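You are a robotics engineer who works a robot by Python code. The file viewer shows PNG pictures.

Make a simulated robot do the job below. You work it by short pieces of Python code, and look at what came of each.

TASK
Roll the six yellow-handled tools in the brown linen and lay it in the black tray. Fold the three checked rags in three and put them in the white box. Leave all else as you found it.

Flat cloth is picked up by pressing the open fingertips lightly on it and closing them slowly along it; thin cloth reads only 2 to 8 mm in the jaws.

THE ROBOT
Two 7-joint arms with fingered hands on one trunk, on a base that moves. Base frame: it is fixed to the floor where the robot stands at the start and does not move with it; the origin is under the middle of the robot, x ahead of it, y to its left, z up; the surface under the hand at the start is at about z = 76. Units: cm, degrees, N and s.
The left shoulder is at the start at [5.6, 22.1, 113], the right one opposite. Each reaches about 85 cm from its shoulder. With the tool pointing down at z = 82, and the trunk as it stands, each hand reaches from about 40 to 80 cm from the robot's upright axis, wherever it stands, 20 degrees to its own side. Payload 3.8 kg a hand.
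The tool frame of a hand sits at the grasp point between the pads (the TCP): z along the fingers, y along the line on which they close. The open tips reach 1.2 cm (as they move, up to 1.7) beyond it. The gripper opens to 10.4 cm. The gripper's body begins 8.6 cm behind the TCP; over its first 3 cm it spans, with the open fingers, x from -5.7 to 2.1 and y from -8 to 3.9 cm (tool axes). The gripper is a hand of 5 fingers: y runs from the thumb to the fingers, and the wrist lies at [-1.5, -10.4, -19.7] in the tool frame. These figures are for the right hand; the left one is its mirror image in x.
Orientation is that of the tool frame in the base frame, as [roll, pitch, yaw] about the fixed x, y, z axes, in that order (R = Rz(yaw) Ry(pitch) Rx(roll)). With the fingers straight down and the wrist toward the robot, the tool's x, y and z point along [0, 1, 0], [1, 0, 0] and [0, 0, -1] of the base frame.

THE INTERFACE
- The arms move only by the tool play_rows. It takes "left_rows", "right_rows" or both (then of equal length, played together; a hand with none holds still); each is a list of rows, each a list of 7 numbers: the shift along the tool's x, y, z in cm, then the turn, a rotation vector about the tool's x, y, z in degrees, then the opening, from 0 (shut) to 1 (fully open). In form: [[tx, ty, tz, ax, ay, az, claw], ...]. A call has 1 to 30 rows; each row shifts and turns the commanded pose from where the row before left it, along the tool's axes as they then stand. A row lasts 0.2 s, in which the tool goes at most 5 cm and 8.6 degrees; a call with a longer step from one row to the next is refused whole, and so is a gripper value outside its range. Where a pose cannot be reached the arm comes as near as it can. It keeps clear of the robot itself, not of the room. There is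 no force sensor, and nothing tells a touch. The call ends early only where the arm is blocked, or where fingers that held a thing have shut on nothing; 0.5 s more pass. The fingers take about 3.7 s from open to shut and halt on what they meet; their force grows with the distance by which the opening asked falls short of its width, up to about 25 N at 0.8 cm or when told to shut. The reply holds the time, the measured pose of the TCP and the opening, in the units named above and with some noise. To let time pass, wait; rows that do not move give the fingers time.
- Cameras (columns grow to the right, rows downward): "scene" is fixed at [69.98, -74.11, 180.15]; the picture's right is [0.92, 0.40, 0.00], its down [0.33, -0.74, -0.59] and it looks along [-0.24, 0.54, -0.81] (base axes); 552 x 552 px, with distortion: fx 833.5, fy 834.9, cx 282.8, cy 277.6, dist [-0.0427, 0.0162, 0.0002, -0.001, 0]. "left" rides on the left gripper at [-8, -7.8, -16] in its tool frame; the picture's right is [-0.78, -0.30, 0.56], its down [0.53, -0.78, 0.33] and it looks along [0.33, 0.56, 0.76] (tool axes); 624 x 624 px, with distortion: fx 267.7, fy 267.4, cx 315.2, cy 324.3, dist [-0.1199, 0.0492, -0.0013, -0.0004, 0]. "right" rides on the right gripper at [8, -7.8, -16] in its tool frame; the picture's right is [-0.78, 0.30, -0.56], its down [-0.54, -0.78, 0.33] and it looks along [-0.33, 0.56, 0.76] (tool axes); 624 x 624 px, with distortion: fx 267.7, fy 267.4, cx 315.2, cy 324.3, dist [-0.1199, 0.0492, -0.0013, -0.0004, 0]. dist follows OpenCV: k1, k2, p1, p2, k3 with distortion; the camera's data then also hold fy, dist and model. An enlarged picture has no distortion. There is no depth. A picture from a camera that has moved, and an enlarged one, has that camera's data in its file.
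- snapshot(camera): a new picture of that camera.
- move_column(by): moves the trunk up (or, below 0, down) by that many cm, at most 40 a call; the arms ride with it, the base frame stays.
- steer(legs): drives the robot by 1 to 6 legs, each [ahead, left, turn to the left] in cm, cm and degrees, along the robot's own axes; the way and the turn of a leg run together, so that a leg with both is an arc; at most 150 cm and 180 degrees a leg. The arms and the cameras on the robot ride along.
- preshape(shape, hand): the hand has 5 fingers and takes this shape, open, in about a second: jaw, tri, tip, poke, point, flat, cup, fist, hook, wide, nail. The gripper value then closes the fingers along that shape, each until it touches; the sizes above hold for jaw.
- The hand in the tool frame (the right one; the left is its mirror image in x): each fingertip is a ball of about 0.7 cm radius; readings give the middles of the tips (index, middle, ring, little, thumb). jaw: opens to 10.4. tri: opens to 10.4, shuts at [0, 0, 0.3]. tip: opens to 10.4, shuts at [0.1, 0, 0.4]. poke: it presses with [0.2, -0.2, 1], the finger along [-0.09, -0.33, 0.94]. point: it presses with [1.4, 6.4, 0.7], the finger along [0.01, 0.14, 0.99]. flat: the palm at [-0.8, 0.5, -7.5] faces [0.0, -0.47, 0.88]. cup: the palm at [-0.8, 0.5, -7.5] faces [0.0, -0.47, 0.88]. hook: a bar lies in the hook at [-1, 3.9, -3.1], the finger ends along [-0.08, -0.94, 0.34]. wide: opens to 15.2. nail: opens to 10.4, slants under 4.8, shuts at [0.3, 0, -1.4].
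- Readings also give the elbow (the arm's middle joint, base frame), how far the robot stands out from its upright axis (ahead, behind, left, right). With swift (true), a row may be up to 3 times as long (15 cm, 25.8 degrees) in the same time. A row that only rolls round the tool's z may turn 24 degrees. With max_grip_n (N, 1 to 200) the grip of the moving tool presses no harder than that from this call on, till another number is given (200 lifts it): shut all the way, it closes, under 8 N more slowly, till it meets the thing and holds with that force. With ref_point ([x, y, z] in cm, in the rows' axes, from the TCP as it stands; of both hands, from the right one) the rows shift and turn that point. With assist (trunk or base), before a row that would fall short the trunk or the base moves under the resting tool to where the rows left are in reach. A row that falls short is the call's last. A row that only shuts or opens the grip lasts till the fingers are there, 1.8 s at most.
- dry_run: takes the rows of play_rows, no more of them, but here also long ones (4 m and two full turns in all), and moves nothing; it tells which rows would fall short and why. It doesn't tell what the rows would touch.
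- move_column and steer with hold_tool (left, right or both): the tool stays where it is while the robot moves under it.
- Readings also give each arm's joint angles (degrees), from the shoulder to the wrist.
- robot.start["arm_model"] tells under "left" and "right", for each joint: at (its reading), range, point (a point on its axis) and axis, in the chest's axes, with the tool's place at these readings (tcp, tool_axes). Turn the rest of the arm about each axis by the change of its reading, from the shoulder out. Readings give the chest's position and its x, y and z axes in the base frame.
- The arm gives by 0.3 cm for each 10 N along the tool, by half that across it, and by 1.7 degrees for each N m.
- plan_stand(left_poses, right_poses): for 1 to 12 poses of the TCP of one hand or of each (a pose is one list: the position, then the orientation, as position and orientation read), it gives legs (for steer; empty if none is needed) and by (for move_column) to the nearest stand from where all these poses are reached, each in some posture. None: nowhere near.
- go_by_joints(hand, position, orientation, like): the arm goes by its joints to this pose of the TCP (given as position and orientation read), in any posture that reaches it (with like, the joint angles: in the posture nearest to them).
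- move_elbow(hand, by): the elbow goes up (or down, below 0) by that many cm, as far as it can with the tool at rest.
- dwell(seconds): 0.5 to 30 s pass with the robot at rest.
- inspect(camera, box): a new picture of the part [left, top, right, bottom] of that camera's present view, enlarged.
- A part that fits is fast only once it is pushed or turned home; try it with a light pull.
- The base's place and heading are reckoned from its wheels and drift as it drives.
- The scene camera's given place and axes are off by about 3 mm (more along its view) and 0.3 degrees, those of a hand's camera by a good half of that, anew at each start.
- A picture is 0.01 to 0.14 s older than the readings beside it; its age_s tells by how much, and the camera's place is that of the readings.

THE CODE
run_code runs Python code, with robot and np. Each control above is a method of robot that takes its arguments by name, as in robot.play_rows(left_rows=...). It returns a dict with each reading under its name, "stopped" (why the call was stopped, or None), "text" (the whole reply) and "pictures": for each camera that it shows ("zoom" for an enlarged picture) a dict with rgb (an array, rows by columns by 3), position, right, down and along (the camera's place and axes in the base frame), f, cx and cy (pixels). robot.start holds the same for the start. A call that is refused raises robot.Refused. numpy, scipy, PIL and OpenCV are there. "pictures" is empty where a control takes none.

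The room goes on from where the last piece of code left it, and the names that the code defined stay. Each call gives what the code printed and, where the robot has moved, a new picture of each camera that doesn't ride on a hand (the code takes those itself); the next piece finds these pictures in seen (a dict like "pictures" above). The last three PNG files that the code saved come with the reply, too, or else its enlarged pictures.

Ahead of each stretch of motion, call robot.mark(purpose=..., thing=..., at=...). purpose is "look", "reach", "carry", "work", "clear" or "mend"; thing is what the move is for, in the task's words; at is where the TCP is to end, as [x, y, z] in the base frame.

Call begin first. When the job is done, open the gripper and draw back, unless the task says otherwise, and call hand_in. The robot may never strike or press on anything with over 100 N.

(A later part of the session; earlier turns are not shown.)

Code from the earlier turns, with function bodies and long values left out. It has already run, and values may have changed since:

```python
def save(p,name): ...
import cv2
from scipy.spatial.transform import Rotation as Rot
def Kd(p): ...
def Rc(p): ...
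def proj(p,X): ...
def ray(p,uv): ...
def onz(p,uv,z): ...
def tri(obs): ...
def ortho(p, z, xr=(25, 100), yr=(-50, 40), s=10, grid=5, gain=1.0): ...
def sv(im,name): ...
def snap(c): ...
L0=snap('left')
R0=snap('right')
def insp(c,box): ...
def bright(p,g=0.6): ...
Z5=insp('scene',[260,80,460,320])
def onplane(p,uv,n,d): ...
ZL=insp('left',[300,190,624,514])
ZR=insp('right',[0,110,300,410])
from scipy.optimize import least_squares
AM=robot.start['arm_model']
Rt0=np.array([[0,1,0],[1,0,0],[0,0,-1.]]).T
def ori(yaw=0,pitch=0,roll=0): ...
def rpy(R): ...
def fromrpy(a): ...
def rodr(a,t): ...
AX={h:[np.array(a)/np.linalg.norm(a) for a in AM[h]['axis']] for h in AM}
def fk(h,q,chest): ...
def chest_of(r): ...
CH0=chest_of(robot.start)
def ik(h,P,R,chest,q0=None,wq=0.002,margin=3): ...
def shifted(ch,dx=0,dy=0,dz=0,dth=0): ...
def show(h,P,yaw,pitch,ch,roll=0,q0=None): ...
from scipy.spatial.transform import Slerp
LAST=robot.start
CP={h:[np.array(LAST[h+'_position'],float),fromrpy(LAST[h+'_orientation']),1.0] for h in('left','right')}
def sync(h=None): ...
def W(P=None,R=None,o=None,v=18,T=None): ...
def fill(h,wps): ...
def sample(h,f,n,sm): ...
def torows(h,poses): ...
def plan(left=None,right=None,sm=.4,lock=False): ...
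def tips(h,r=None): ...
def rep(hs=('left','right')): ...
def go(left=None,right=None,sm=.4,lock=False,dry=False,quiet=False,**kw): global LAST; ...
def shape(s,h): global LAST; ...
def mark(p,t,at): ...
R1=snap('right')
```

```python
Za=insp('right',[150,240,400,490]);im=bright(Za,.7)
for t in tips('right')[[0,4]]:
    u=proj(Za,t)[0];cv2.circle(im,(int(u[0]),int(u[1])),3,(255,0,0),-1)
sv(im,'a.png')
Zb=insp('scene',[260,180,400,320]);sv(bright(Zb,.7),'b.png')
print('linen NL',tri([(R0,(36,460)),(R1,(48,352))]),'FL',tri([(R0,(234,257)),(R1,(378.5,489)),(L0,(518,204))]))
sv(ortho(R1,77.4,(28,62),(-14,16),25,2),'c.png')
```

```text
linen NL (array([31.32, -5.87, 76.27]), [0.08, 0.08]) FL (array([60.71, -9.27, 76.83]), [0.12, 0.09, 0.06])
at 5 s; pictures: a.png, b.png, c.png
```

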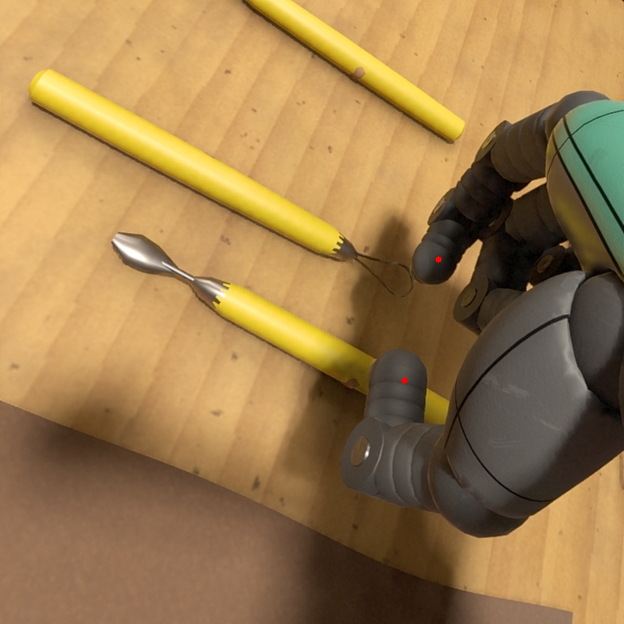

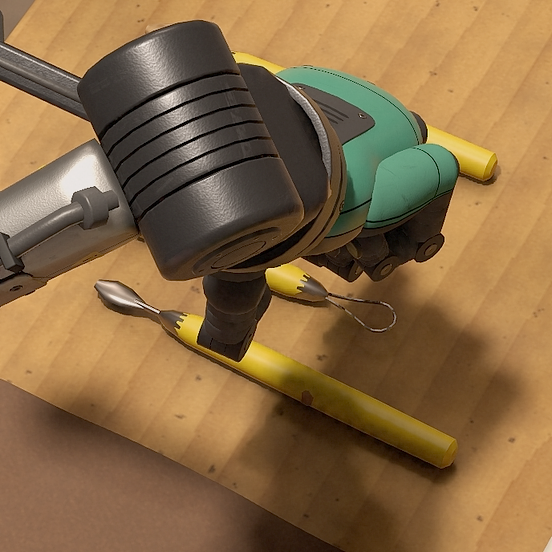

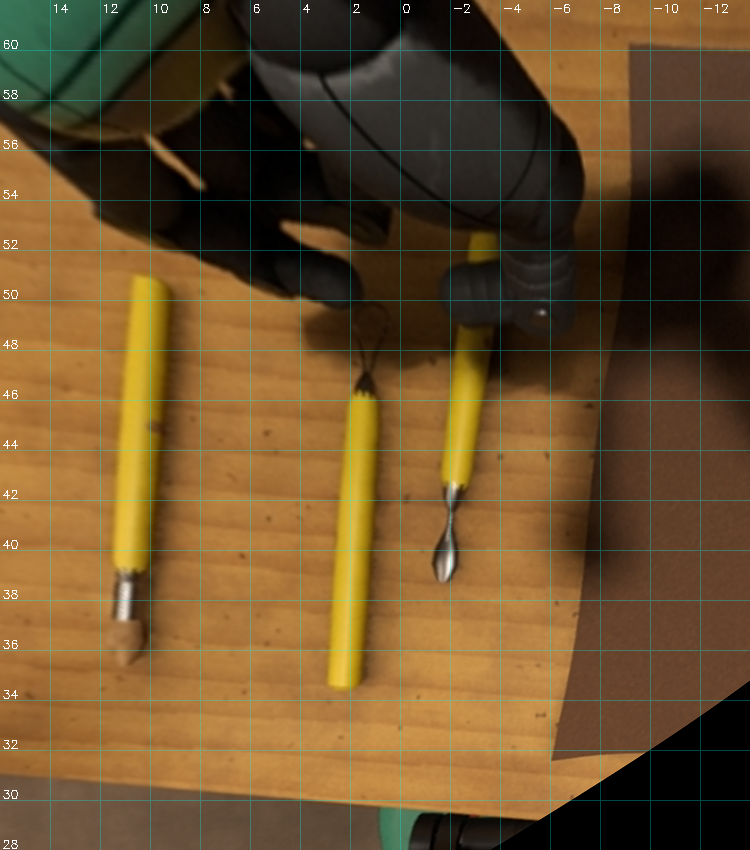

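```python
print('spoon ferrule',tri([(ZR,(187,451)),(Za,(223,295))]),tri([(Zb,(181,326)),(Za,(223,295))]),tri([(ZL,(531,277)),(Za,(223,295))]))
print('loop ferrule',tri([(ZR,(166,357)),(Za,(339,247))]),tri([(ZL,(412,258)),(Za,(339,247))]),tri([(Zb,(302,286)),(Za,(339,247))]))
print('loop tip',tri([(ZR,(229,309)),(Za,(408,289))]),tri([(Zb,(394,322)),(Za,(408,289))]))
def width(p,a,b,z):
    A=onz(p,a,z);B=onz(p,b,z)
    d=np.linalg.norm((A+B)/2-np.array(p['position']));return np.arccos(ray(p,a)@ray(p,b))*d
print('dia',width(Za,(300,320),(283,349),77.3),width(Za,(200,158),(184,188),77.3))
for z in (77,77.3,77.6): print(z,onz(Za,(223,295),z).round(2),onz(Za,(360,372),z).round(2))
```

```text
spoon ferrule (array([43.62, -0.71, 72.89]), [0.07, 0.07]) (array([42.42, -2.6 , 78.59]), [0.0, 0.0]) (array([42.54, -2.04, 76.94]), [0.25, 0.25])
loop ferrule (array([46.56,  1.9 , 76.4 ]), [0.18, 0.18]) (array([46.39,  1.61, 76.85]), [0.15, 0.15]) (array([45.96,  0.93, 78.56]), [0.17, 0.17])
loop tip (array([51.86,  2.81, 73.56]), [0.11, 0.11]) (array([49.71,  1.02, 77.89]), [0.34, 0.34])
dia 1.1712405628690694 1.2172756417881798
77 [42.78 -2.06 77.  ] [48.71 -2.93 77.  ]
77.3 [42.71 -2.16 77.3 ] [48.56 -3.02 77.3 ]
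77.6 [42.65 -2.26 77.6 ] [48.41 -3.11 77.6 ]
at 5 s; pictures: none, as the robot has not moved
```

```python
go(right=[W([47.2,-2.7,76.0],v=7)])
print(tips('right').round(2))
R2=snap('right')
Zc=insp('right',[150,240,400,490]);im=bright(Zc,.7);sv(im,'a.png')
def planez(p1,p2,xr,yr,zs=np.arange(75,78.5,.1),s=20):
    sc=[]
    for z in zs:
        a=ortho(p1,z,xr,yr,s,0).astype('float32').mean(2);b=ortho(p2,z,xr,yr,s,0).astype('float32').mean(2)
        m=cv2.erode(((a>0)&(b>0)).astype('uint8'),np.ones((41,41),'uint8'))>0
        a=cv2.GaussianBlur(a,(0,0),1.5)-cv2.GaussianBlur(a,(0,0),8);b=cv2.GaussianBlur(b,(0,0),1.5)-cv2.GaussianBlur(b,(0,0),8)
        sc.append(np.corrcoef(a[m],b[m])[0,1])
    i=int(np.nanargmax(sc));return round(zs[i],2),round(sc[i],2)
print(planez(R1,R2,(32,44),(-6,0)),planez(R1,R2,(29,40),(-12,-3)),planez(R1,R2,(33,45),(0,14)))
```

```text
t 6.5
right pos [47.14, -2.7, 76.07] err [-0.06  0.    0.07] [-0.2  0.2  0. ] open 2.4 q [35.7, 20.7, -34.6, 96.2, 58.4, -79.8, -44.5] elbow [20.18, -30.87, 89.1]
   tips [[0.15, 1.83, -1.36], [-0.91, -0.39, -4.69], [-2.53, -0.7, -5.51], [-3.67, -0.78, -6.19], [0.22, -2.03, -1.53]]
[[47.25 -0.86 77.42]
 [48.01 -3.2  80.76]
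 [49.57 -3.73 81.57]
 [50.69 -3.96 82.25]
 [46.65 -4.68 77.61]]
(np.float64(76.7), np.float64(0.94)) (np.float64(76.5), np.float64(0.94)) (np.float64(76.8), np.float64(0.89))
at 7 s; pictures: scene, a.png
```

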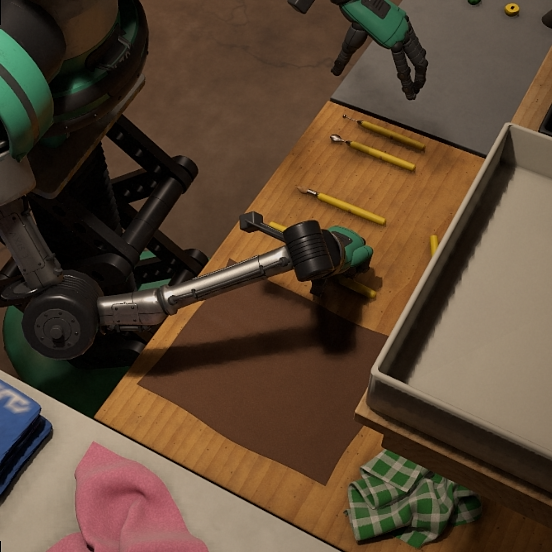

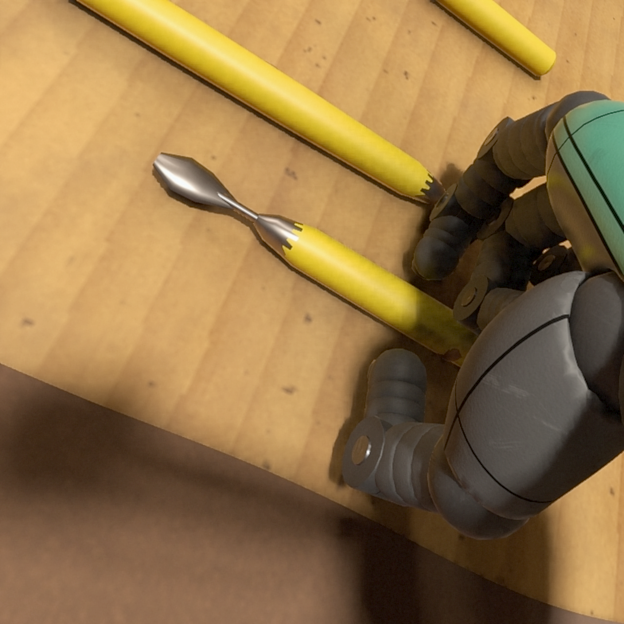

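```python
ZT=76.65
def grip(h,o,n=1,**kw):
    global LAST
    hs=[h] if isinstance(h,str) else h
    LAST=robot.play_rows(**{k+'_rows':[[0,0,0,0,0,0,o]]*n for k in hs},**kw)
    for k in hs: CP[k][2]=o
    if LAST['stopped']: print('STOPPED',LAST['stopped'])
    rep(hs)
go(right=[W([47.2,-2.75,75.7],v=4)],sm=0)
grip('right',0,max_grip_n=5)
mark('carry','yellow-handled tool (spoon tip)',[41.5,-18.5,76.5])
go(right=[W([47.2,-2.75,79.5],v=4)],sm=.2)
Zd=insp('right',[150,240,400,490]);sv(bright(Zd,.7),'a.png')
```

```text
t 7.2
right pos [47.18, -2.72, 75.74] err [-0.02  0.03  0.04] [-0.2  0.1  0. ] open 2.4 q [35.6, 20.7, -34.6, 95.7, 58.4, -79.4, -44.9] elbow [20.18, -30.87, 89.1]
   tips [[0.15, 1.83, -1.36], [-0.91, -0.39, -4.69], [-2.53, -0.7, -5.51], [-3.67, -0.78, -6.19], [0.22, -2.03, -1.53]]
right pos [47.18, -2.7, 75.82] err [-0.02  0.05  0.12] [-0.1  0.1  0. ] open 0.84 q [35.6, 20.7, -34.6, 95.8, 58.4, -79.4, -44.8] elbow [20.18, -30.87, 89.1]
   tips [[0.34, 0.98, -1.37], [-0.99, -0.44, -5.34], [-2.56, -0.72, -6.11], [-3.59, -0.72, -6.62], [0.24, -1.29, -1.6]]
t 10.5
right pos [47.18, -2.75, 79.58] err [-0.02  0.    0.08] [-0.1  0.1 -0.1] open 0.78 q [38.2, 21.1, -33.6, 99.3, 59.7, -83.6, -41.1] elbow [21.19, -31.11, 89.9]
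   tips [[0.29, 1.03, -1.34], [-0.88, -0.34, -5.73], [-2.5, -0.62, -6.39], [-3.72, -0.6, -6.97], [0.34, -1.36, -1.56]]
at 11 s; pictures: scene, a.png
```

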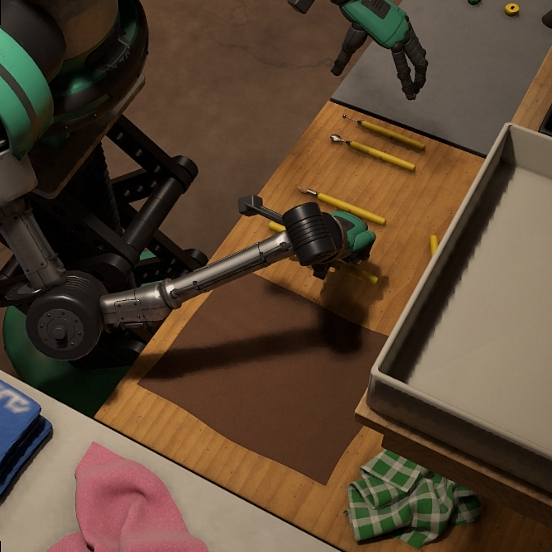

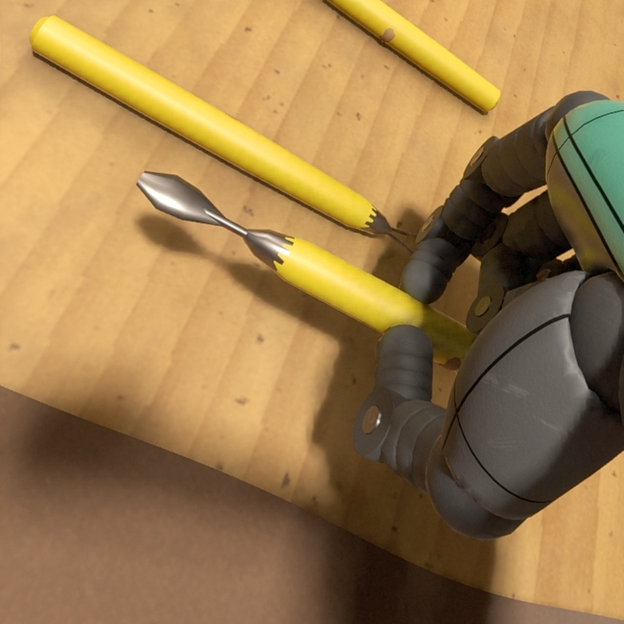

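```python
Ze=insp('scene',[260,180,400,320]);sv(bright(Ze,.7),'b.png')
S1=snap('scene');sv(ortho(S1,ZT+.1,(24,64),(-38,0),20,2,1.5),'c.png')
```

```text
at 11 s; pictures: b.png, c.png
```

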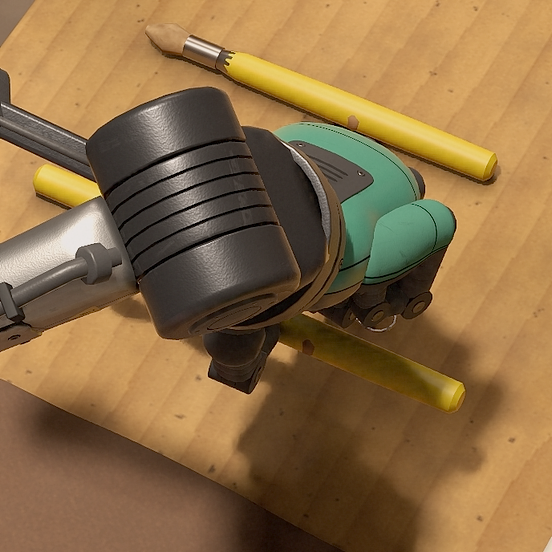

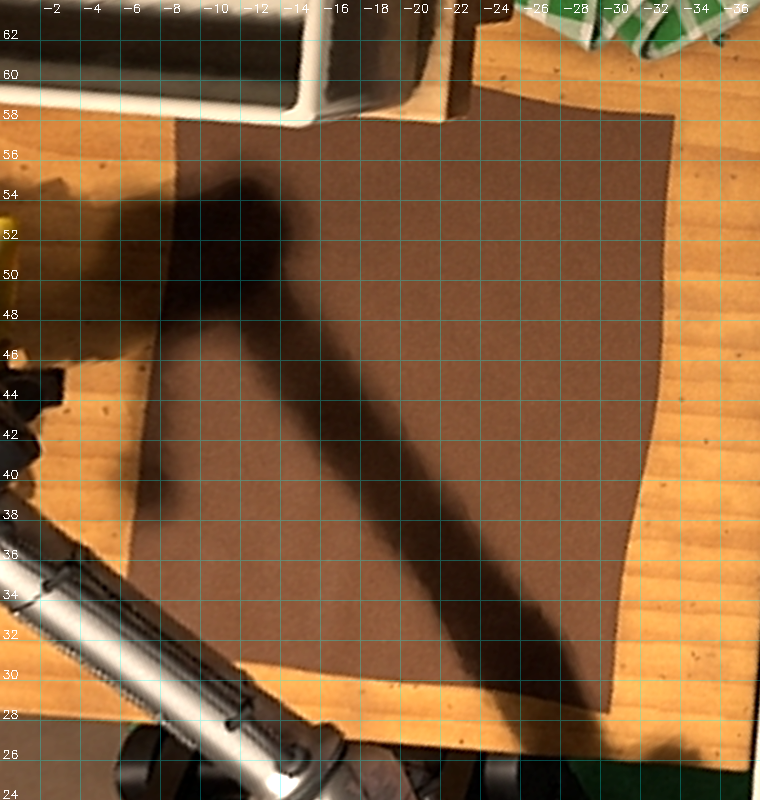

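```python
def linedir(obs):
    ns=[np.cross(ray(p,a),ray(p,b)) for p,a,b in obs];ns=[n/np.linalg.norm(n) for n in ns]
    d=np.cross(ns[0],ns[1]);s=np.linalg.norm(d);return d/s,s
d,s=linedir([(Zd,(284,252),(440,336)),(Ze,(290,330),(455,396))]);print(d,s,np.degrees(np.arctan2(d[1],d[0])),np.degrees(np.arcsin(d[2])))
M=tips('right')[[0,4]].mean(0);print(M)
def near_on_ray(p,uv,M,L):
    v=ray(p,uv);o=np.array(p['position']);b=v@(o-M);c=(o-M)@(o-M)-L*L;D=b*b-c
    return [ (o+v*(-b+sg*np.sqrt(max(D,0)))).round(2) for sg in(-1,1)],D
print(onz(Zd,(284,252),M[2]),onz(Zd,(140,180),M[2]),onz(Zd,(415,322),M[2]),onz(Ze,(455,396),M[2]))
print('before',onz(Zc,(291,235),77.25),onz(Zc,(157,162),77.25),onz(Zc,(440,328),77.25),onz(Zb,(450,451),77.25))
```

```text
[ 0.98020555 -0.14853207  0.13090189] 0.1759556243767052 -8.616566944310982 7.5217119323647355
[46.84775691 -2.86682101 81.03083334]
[42.50682205 -2.81406568 81.03083334] [38.67729108 -2.59971871 81.03083334] [46.74375631 -3.17476869 81.03083334] [53.68739809 -3.22550322 81.03083334]
before [42.56466576 -2.11100112 77.25      ] [38.79297051 -1.80292513 77.25      ] [47.71632481 -2.87143316 77.25      ] [53.77759009 -3.03668428 77.25      ]
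at 11 s; pictures: none, as the robot has not moved
```

```python
def tcp_for(M,R,off): return np.array(M,float)-R@np.array(off,float)
OFF={'right':[.31,-.3,-1.45],'left':[-.31,-.3,-1.45]}
Rp=ori(-8.5);Pp=tcp_for([42.9,-19.9,ZT+1.05],Rp,OFF['right']);print(Pp)
mark('carry','yellow-handled tool (spoon tip)',Pp)
go(right=[W(Pp+[0,0,4],Rp),W(Pp,v=5)])
Zf=insp('right',[150,240,400,490]);sv(bright(Zf,.6),'a.png')
S1=snap('scene');sv(ortho(S1,ZT+.9,(24,64),(-38,0),20,2,1.5),'c.png')
```

```text
[ 43.15088384 -20.25093774  76.25      ]
t 14.6
right pos [43.09, -20.27, 76.28] err [-0.06 -0.02  0.03] [ 0.1 -0.   0.2] open 0.78 q [0.2, 25.3, -13.5, 129.6, 2.7, -81.4, 33.7] elbow [4.21, -33.89, 86.21]
   tips [[0.29, 1.03, -1.34], [-0.88, -0.34, -5.73], [-2.5, -0.62, -6.39], [-3.72, -0.6, -6.97], [0.34, -1.36, -1.56]]
at 15 s; pictures: scene, a.png, c.png
```

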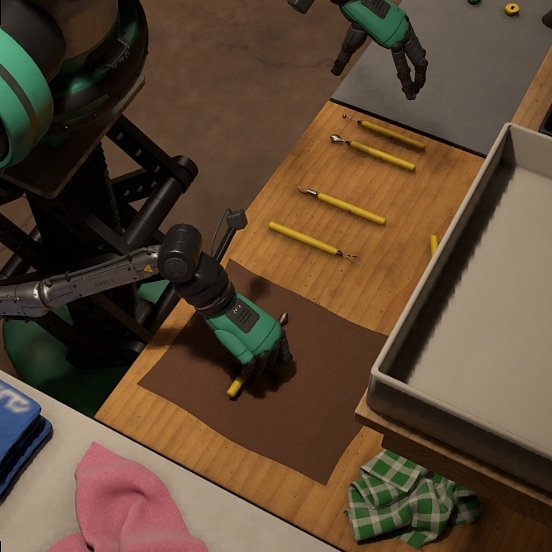

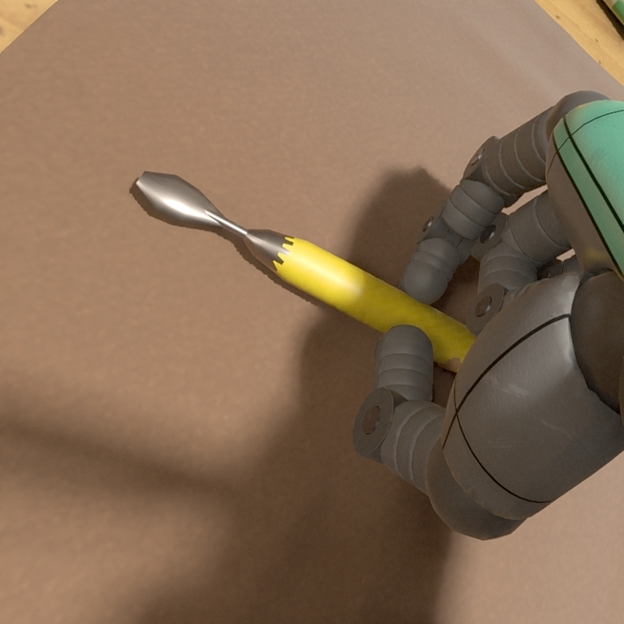

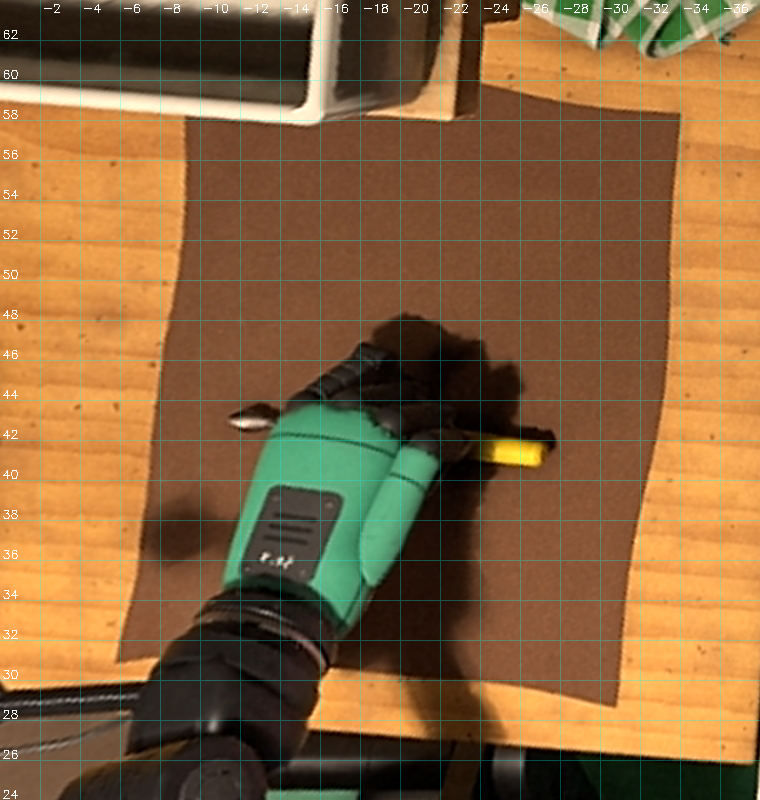

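```python
go(right=[W(Pp-[0,0,.3],v=3)],sm=0,quiet=True)
mark('clear','yellow-handled tool (spoon tip)',Pp+[0,0,4])
grip('right',.22)
Zg=insp('right',[150,240,400,490]);sv(bright(Zg,.6),'b.png')
R_=ori(85.7);P_=tcp_for([41.5,1.95,ZT+.55],R_,[.25,-.15,-1.45])
go(right=[W(Pp+[0,0,3.5],v=8)],sm=.2,quiet=True)
Ra=snap('right')
mark('reach','yellow-handled tool (loop tip)',P_)
go(right=[W(P_+[0,0,4],R_)])
Zh=insp('right',[150,240,400,490]);sv(bright(Zh,.6),'a.png')
S1=snap('scene');sv(ortho(S1,ZT+.7,(24,64),(-38,0),20,2,1.5),'c.png')
```

```text
right pos [43.13, -20.28, 76.01] err [-0.02 -0.03  0.06] [ 0.1 -0.   0.2] open 2.31 q [0.0, 25.2, -13.6, 129.2, 2.6, -80.9, 33.7] elbow [4.21, -33.89, 86.21]
   tips [[0.19, 1.92, -1.26], [-0.92, -0.42, -4.78], [-2.48, -0.8, -5.65], [-3.6, -0.91, -6.31], [0.2, -1.92, -1.52]]
t 21.1
right pos [41.72, 2.01, 79.77] err [-0.04 -0.07  0.02] [-0.3  0.1 -0.1] open 2.31 q [35.7, 19.7, -39.8, 107.5, 56.1, -83.5, -34.8] elbow [20.1, -30.19, 88.9]
   tips [[0.19, 1.92, -1.26], [-0.88, -0.23, -4.74], [-2.54, -0.77, -5.61], [-3.56, -0.88, -6.22], [0.2, -1.92, -1.52]]
at 21 s; pictures: scene, b.png, a.png, c.png
```

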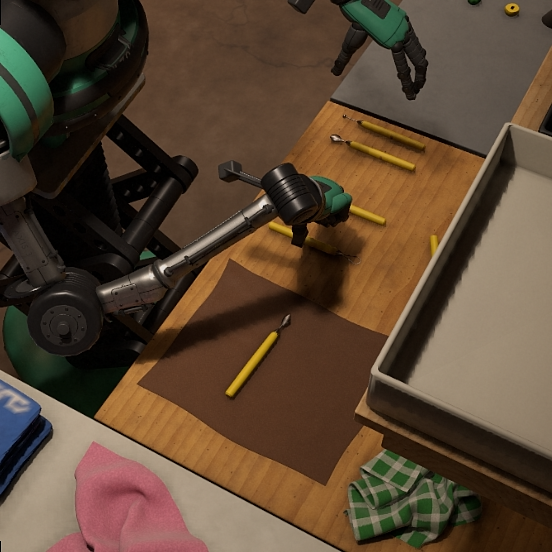

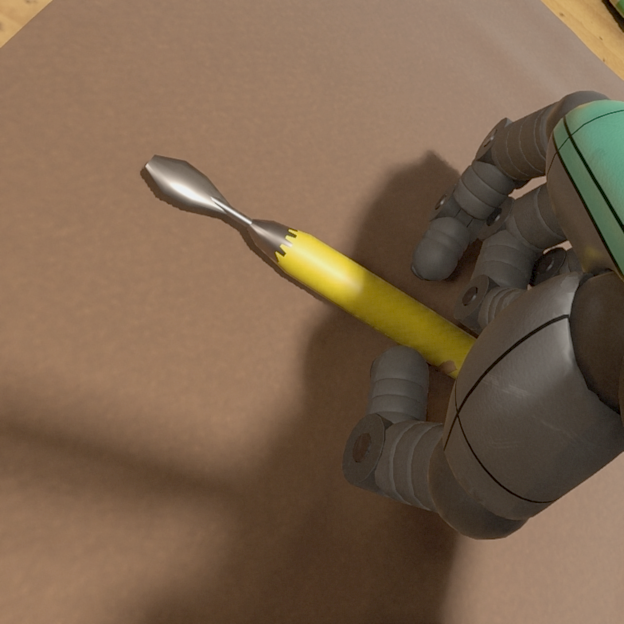

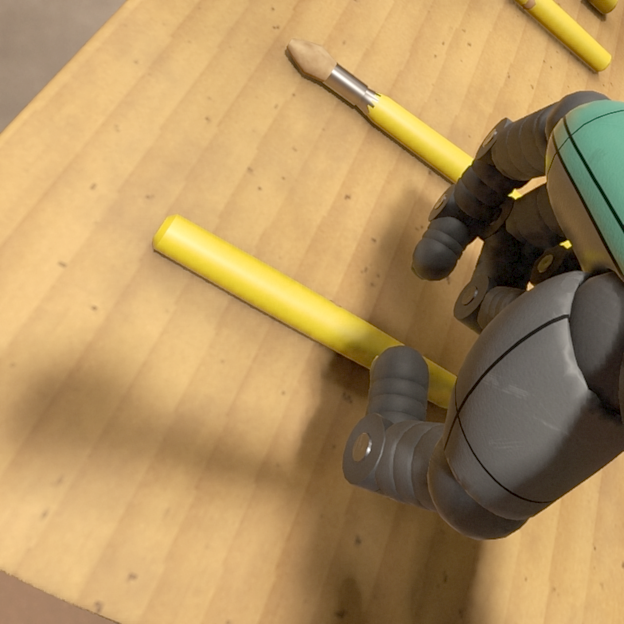

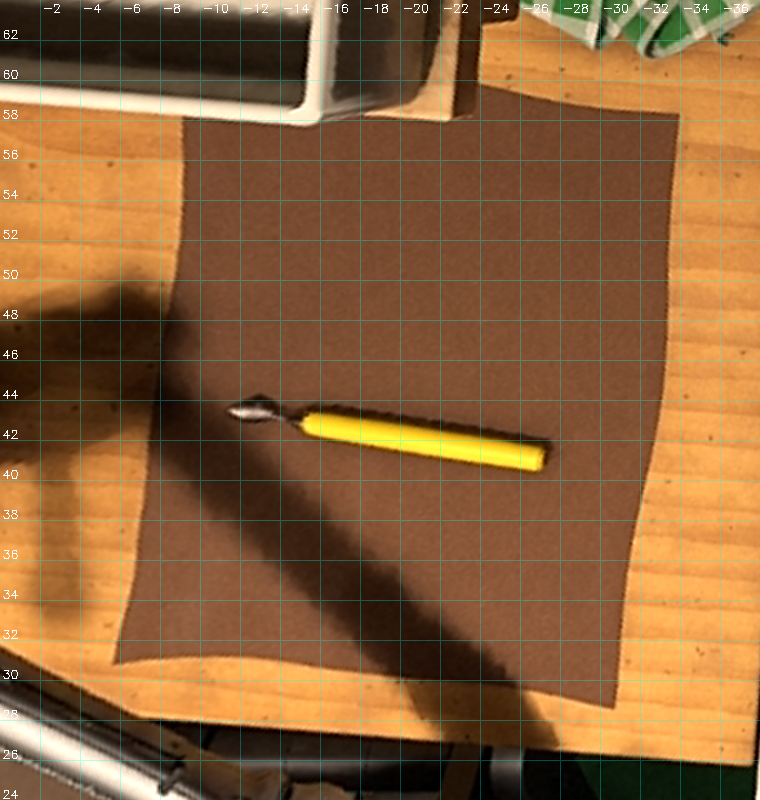

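```python
def ymask(im):
    im=im.astype(float);r,g,b=im[...,0],im[...,1],im[...,2]
    return (b<0.30*g)&(g>0.74*r)&(r>45)
def handles(p,z,xr,yr,s=20,minlen=2.5):
    im=ortho(p,z,xr,yr,s,0);m=cv2.morphologyEx(ymask(im).astype('uint8'),cv2.MORPH_CLOSE,np.ones((5,5),'uint8'))
    m=cv2.morphologyEx(m,cv2.MORPH_OPEN,np.ones((5,5),'uint8'))
    n,lab=cv2.connectedComponents(m);out=[]
    for i in range(1,n):
        r,c=np.nonzero(lab==i)
        if len(r)<s*s*1.5: continue
        X=np.stack([xr[1]-(r+.5)/s,yr[1]-(c+.5)/s],1);mu=X.mean(0);u=np.linalg.svd(X-mu,full_matrices=False)[2][0]
        if u[np.argmax(abs(u))]<0:u=-u
        t=(X-mu)@u
        if np.ptp(t)<minlen: continue
        out.append((mu+u*t.min(),mu+u*t.max()));print('  handle',out[-1][0].round(2),out[-1][1].round(2),'ang %.1f len %.1f w %.2f'%(np.degrees(np.arctan2(u[1],u[0])),np.ptp(t),len(r)/s/s/np.ptp(t)))
    return out
print(onz(Zh,(166,233),ZT+.6),onz(Zh,(360,342),ZT+.6),onz(Zh,(442,389),ZT+.6))
handles(snap('right'),ZT+.6,(30,50),(-2,6));print('spoon by hand cam');handles(Ra,ZT+.75,(36,50),(-30,-8));print('scene');handles(S1,ZT+.75,(36,50),(-30,-8));
```

```text
[34.59475858  2.30600046 77.25      ] [41.68396528  1.82190654 77.25      ] [45.27428731  1.54663649 77.25      ]
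  handle [34.32  2.42] [42.03  1.97] ang -3.3 len 7.7 w 1.06
spoon by hand cam
  handle [ 42.49 -20.8 ] [ 43.36 -15.56] ang 80.5 len 5.3 w 0.91
scene
  handle [ 41.   -27.13] [ 42.88 -15.34] ang 80.9 len 11.9 w 1.13
at 21 s; pictures: none, as the robot has not moved
```

```python
def pick(h,P,thing,to):
    go(**{h:[W(P,v=6)]},sm=.2,quiet=True)
    grip(h,0,max_grip_n=5)
    mark('carry',thing,to)
    go(**{h:[W(np.array(P)+[0,0,3],v=4.5)]},sm=.2,quiet=True)
    return LAST[h+'_opening']
Rp=ori(-8.5);Pp=tcp_for([41.2,-20.3,ZT+2.3],Rp,OFF['right'])
o=pick('right',[41.75,2.05,75.7],'yellow-handled tool (loop tip)',Pp);print(o)
if o>.5:
    go(right=[W(Pp+[0,0,2.5],Rp),W(Pp+[0,0,.6],v=5)])
Zf=insp('right',[150,240,400,490]);sv(bright(Zf,.6),'a.png')
Zs=insp('scene',[200,290,330,420]);sv(bright(Zs,.6),'b.png')
```

```text
right pos [41.73, 2.0, 75.8] err [-0.02 -0.05  0.1 ] [-0.2  0.1  0.2] open 0.81 q [32.4, 19.3, -40.4, 103.6, 54.4, -79.3, -39.5] elbow [18.8, -29.99, 87.99]
   tips [[0.36, 0.98, -1.38], [-0.85, -0.28, -5.31], [-2.55, -0.83, -6.05], [-3.55, -0.74, -6.69], [0.29, -1.35, -1.48]]
0.81
t 29.1
right pos [41.43, -20.7, 78.1] err [-0.02 -0.05  0.  ] [0.2 0.1 0.1] open 0.81 q [-2.1, 26.6, -11.6, 134.7, 4.0, -84.3, 33.9] elbow [3.32, -34.6, 86.5]
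   tips [[0.36, 0.98, -1.38], [-0.82, -0.24, -5.71], [-2.44, -0.53, -6.37], [-3.68, -0.52, -6.93], [0.33, -1.27, -1.54]]
at 29 s; pictures: scene, a.png, b.png
```

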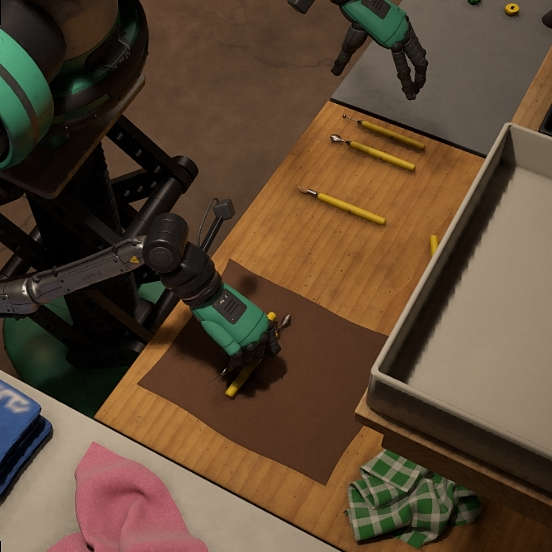

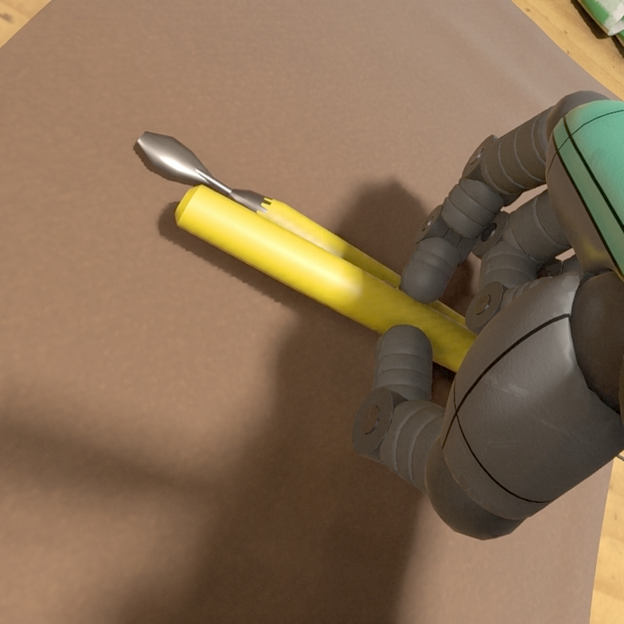

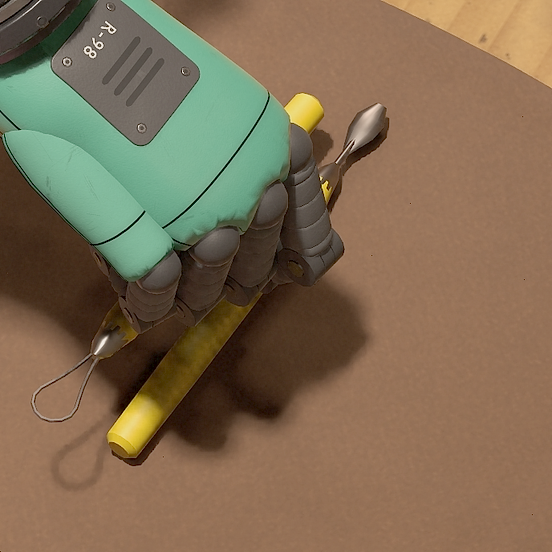

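```python
M=tips('right')[[0,4]].mean(0);print(M)
def lin(p,a,b,z,y=-20.3):
    A=onz(p,a,z);B=onz(p,b,z);k=(B[0]-A[0])/(B[1]-A[1]);print('  ',A.round(2),B.round(2),'x at y0 %.2f  yaw %.1f'%(A[0]+k*(y-A[1]),-np.degrees(np.arctan(k))));return A,B
print('scene held');lin(Zs,(307,108),(112,338),M[2]);print('scene first');lin(Zs,(124,445),(323,187),77.4)
print('hand held');lin(Zf,(192,207),(415,324),M[2]);print('hand first');lin(Zf,(262,208),(400,287),77.4)
```

```text
[ 41.33873029 -20.34293591  79.56144623]
scene held
   [ 41.92 -14.02  79.56] [ 39.77 -24.75  79.56] x at y0 40.66  yaw -11.3
scene first
   [ 41.23 -27.12  77.4 ] [ 43.14 -15.46  77.4 ] x at y0 42.35  yaw -9.3
hand held
   [ 41.52 -13.51  79.56] [ 40.94 -20.27  79.56] x at y0 40.94  yaw -4.9
hand first
   [ 43.37 -15.63  77.4 ] [ 42.83 -20.73  77.4 ] x at y0 42.87  yaw -6.1
at 29 s; pictures: none, as the robot has not moved
```

```python
P1=CP['right'][0]+[.25,0,-.65]
go(right=[W(P1,v=3)],sm=.2)
mark('clear','yellow-handled tool (loop tip)',P1+[0,0,4])
grip('right',.22)
Zg=insp('right',[150,240,400,490]);sv(bright(Zg,.6),'a.png')
Zs=insp('scene',[200,290,330,420]);sv(bright(Zs,.6),'b.png')
```

```text
t 29.8
right pos [41.67, -20.61, 77.45] err [-0.03  0.04  0.  ] [0.1 0.1 0.1] open 0.81 q [-2.0, 26.4, -12.0, 133.6, 3.5, -83.3, 34.0] elbow [3.3, -34.5, 86.5]
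   tips [[0.36, 0.98, -1.38], [-0.82, -0.24, -5.71], [-2.44, -0.53, -6.37], [-3.68, -0.52, -6.93], [0.33, -1.27, -1.54]]
right pos [41.68, -20.61, 77.49] err [-0.02  0.04  0.04] [0.1 0.1 0.1] open 2.31 q [-2.0, 26.4, -12.0, 133.6, 3.5, -83.3, 34.0] elbow [3.3, -34.5, 86.5]
   tips [[0.32, 1.83, -1.29], [-0.87, -0.36, -4.81], [-2.47, -0.61, -5.63], [-3.58, -0.89, -6.29], [0.27, -1.99, -1.52]]
at 31 s; pictures: scene, a.png, b.png
```

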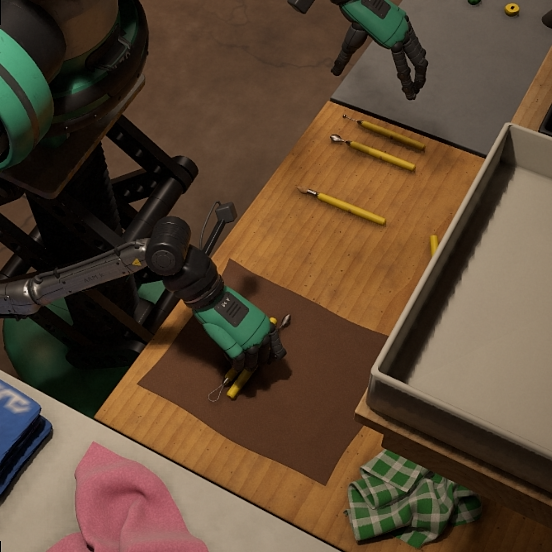

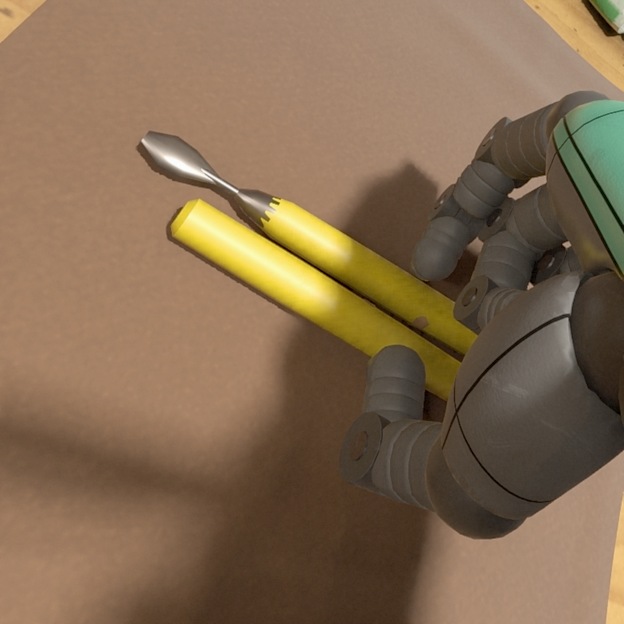

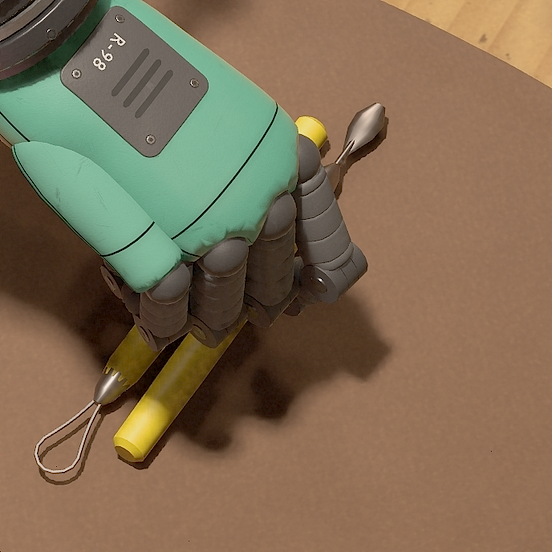

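```python
print('hand: second');lin(Zg,(188,222),(440,374),77.4);print('hand first');lin(Zg,(274,216),(460,338),77.4)
R_=ori(85);P_=tcp_for([43.7,10.85,ZT+.55],R_,[.25,-.15,-1.45])
mark('reach','yellow-handled tool (brush tip)',P_)
go(right=[W(CP['right'][0]+[0,0,3.5],v=8),W(P_+[0,0,4],R_)])
Zh=insp('right',[150,240,400,490]);sv(bright(Zh,.6),'a.png')
handles(Zh,ZT+.6,(30,55),(6,15))
Zs=insp('scene',[200,290,330,420]);sv(ortho(Zs,77.4,(34,50),(-32,-8),40,1,1.4),'b.png')
```

```text
hand: second
   [ 42.01 -13.68  77.4 ] [ 40.61 -22.33  77.4 ] x at y0 40.94  yaw -9.2
hand first
   [ 43.21 -15.81  77.4 ] [ 41.97 -22.87  77.4 ] x at y0 42.42  yaw -10.0
t 35.2
right pos [43.9, 10.94, 79.71] err [-0.06 -0.04 -0.04] [-0.2  0.1  0. ] open 2.31 q [47.1, 9.5, -51.3, 93.2, 54.2, -76.7, -28.7] elbow [25.0, -24.71, 91.11]
   tips [[0.32, 1.83, -1.29], [-0.91, -0.39, -4.66], [-2.54, -0.72, -5.5], [-3.65, -0.99, -6.24], [0.27, -1.99, -1.52]]
  handle [39.28 11.14] [43.92 11.05] ang -1.1 len 4.6 w 0.81
at 35 s; pictures: scene, a.png, b.png
```

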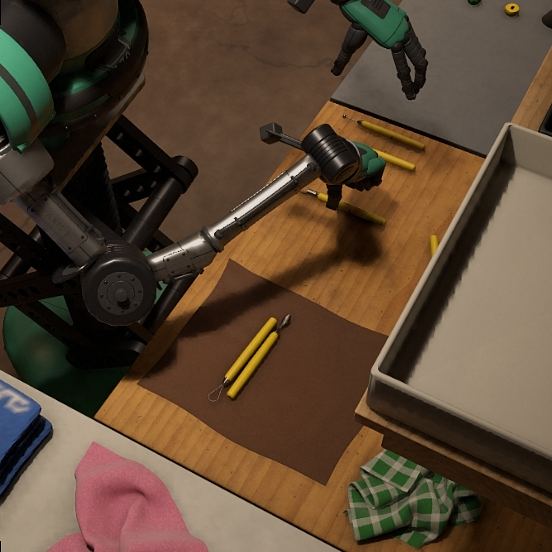

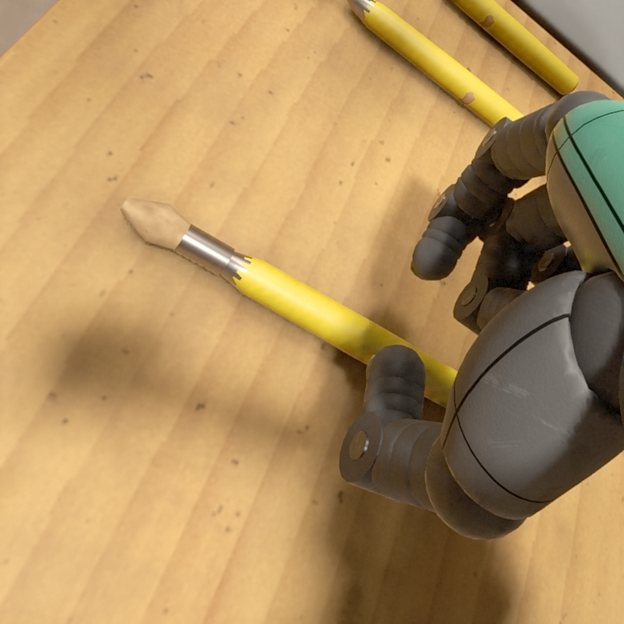

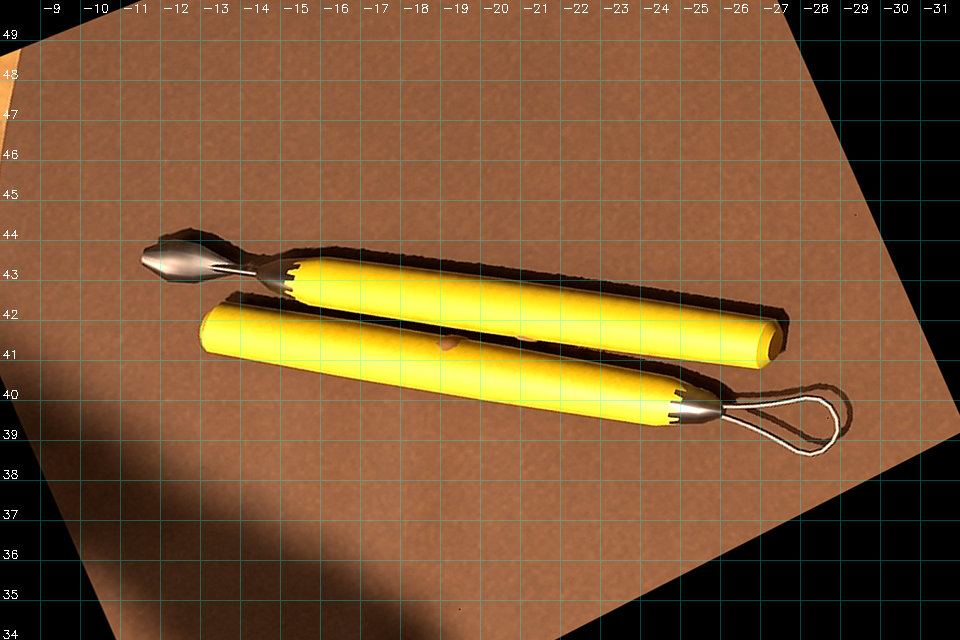

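```python
A=onz(Zh,(243,272),ZT+.6);B=onz(Zh,(443,385),ZT+.6);print(A,B)
yg=np.interp(43.8,[A[0],B[0]],[A[1],B[1]]);print(yg)
P_=tcp_for([43.8,yg,ZT+.5],CP['right'][1],[.28,-.16,-1.45]);P_[2]=75.7
Rp=ori(-9);Pp=np.array([41.7-1.42+.08,-20.2,77.45])
o=pick('right',P_,'yellow-handled tool (brush tip)',Pp);print(o)
if o>.5:
    go(right=[W(Pp+[0,0,3],Rp),W(Pp+[0,0,.5],v=5)])
Zf=insp('right',[150,240,400,490]);sv(bright(Zf,.6),'a.png')
Zs=insp('scene',[200,290,330,420]);sv(bright(Zs,.6),'b.png')
```

```text
[39.32532628 11.19909153 77.25      ] [47.42647592 10.55972038 77.25      ]
10.845934580105947
right pos [44.01, 10.93, 75.72] err [-0.08 -0.05  0.02] [-0.2  0.1 -0.1] open 0.9 q [44.6, 9.6, -52.6, 89.2, 53.2, -72.0, -32.2] elbow [23.99, -24.59, 90.2]
   tips [[0.32, 1.01, -1.4], [-0.74, -0.42, -5.18], [-2.45, -0.68, -5.9], [-3.61, -0.79, -6.43], [0.25, -1.38, -1.5]]
0.81
t 42.7
right pos [40.34, -20.27, 77.87] err [-0.02 -0.07 -0.08] [-0.2  0.   0.2] open 0.81 q [0.3, 39.8, -18.6, 136.4, 7.3, -83.4, 47.6] elbow [4.8, -40.1, 89.8]
   tips [[0.4, 1.05, -1.46], [-0.84, -0.25, -5.72], [-2.49, -0.48, -6.41], [-3.69, -0.55, -6.87], [0.3, -1.25, -1.52]]
at 43 s; pictures: scene, a.png, b.png
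```

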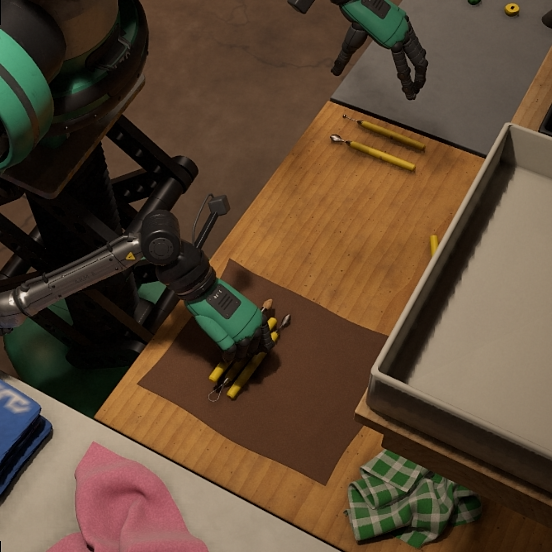

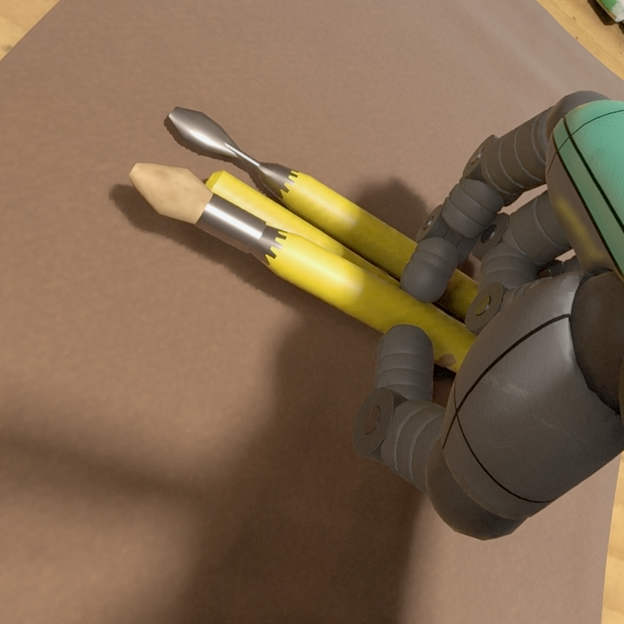

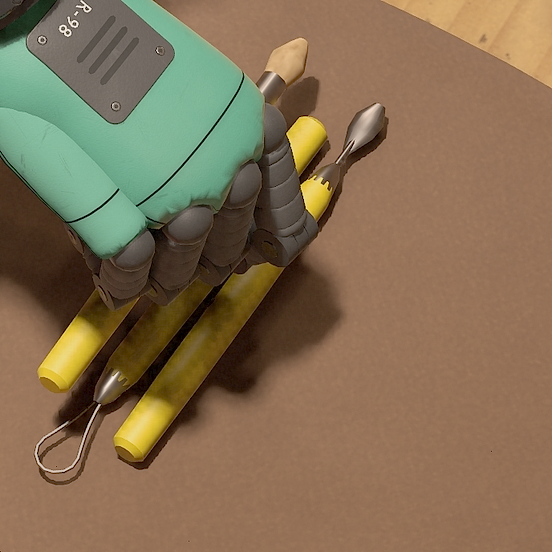

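```python
M=tips('right')[[0,4]].mean(0);print(M)
print('scene held');lin(Zs,(303,41),(52,378),M[2]);print('scene second');lin(Zs,(312,130),(115,378),77.4)
print('hand held');lin(Zf,(131,173),(415,324),M[2])
```

```text
[ 40.29551757 -19.90368374  79.35876919]
scene held
   [ 40.6  -11.43  79.36] [ 38.58 -26.76  79.36] x at y0 39.44  yaw -7.5
scene second
   [ 41.85 -13.49  77.4 ] [ 39.88 -25.01  77.4 ] x at y0 40.68  yaw -9.7
hand held
   [ 40.63 -11.54  79.36] [ 39.85 -19.83  79.36] x at y0 39.80  yaw -5.4
at 43 s; pictures: none, as the robot has not moved
```

```python
Rn=ori(-11.7);P1=CP['right'][0]+[-.05,0,-.5]
go(right=[W(P1,Rn,v=3)],sm=.2,quiet=True)
mark('clear','yellow-handled tool (brush tip)',P1+[0,0,4])
grip('right',.22)
Zg=insp('right',[150,240,400,490]);sv(bright(Zg,.6),'c.png')
R_=ori(21.5);P_=tcp_for([61.65,3.85,ZT+.5],R_,[.28,-.16,-1.45])
mark('reach','yellow-handled tool (wire tip)',P_)
go(right=[W(CP['right'][0]+[0,0,3.5],v=8),W(P_+[0,0,4],R_)])
Zh=insp('right',[150,240,400,490]);sv(bright(Zh,.6),'a.png')
Zs=insp('scene',[190,290,320,420]);sv(ortho(Zs,77.4,(34,50),(-32,-8),40,1,1.4),'b.png')
```

```text
right pos [40.28, -20.24, 77.41] err [-0.03 -0.04 -0.04] [-0.1  0.   0.2] open 2.16 q [0.2, 38.5, -19.5, 135.9, 4.8, -84.4, 49.6] elbow [4.72, -39.49, 89.42]
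   tips [[0.25, 1.76, -1.36], [-0.78, -0.38, -4.76], [-2.51, -0.66, -5.84], [-3.8, -0.65, -6.27], [0.31, -1.89, -1.43]]
t 48.1
right pos [61.86, 3.67, 79.64] err [-0.04  0.02 -0.06] [-0.   0.   0.1] open 2.16 q [55.7, 6.0, -47.9, 73.9, 22.6, -68.8, 23.7] elbow [28.2, -23.01, 94.29]
   tips [[0.25, 1.76, -1.36], [-0.78, -0.38, -4.76], [-2.55, -0.7, -5.61], [-3.59, -0.86, -6.04], [0.31, -1.89, -1.43]]
at 48 s; pictures: scene, c.png, a.png, b.png
```

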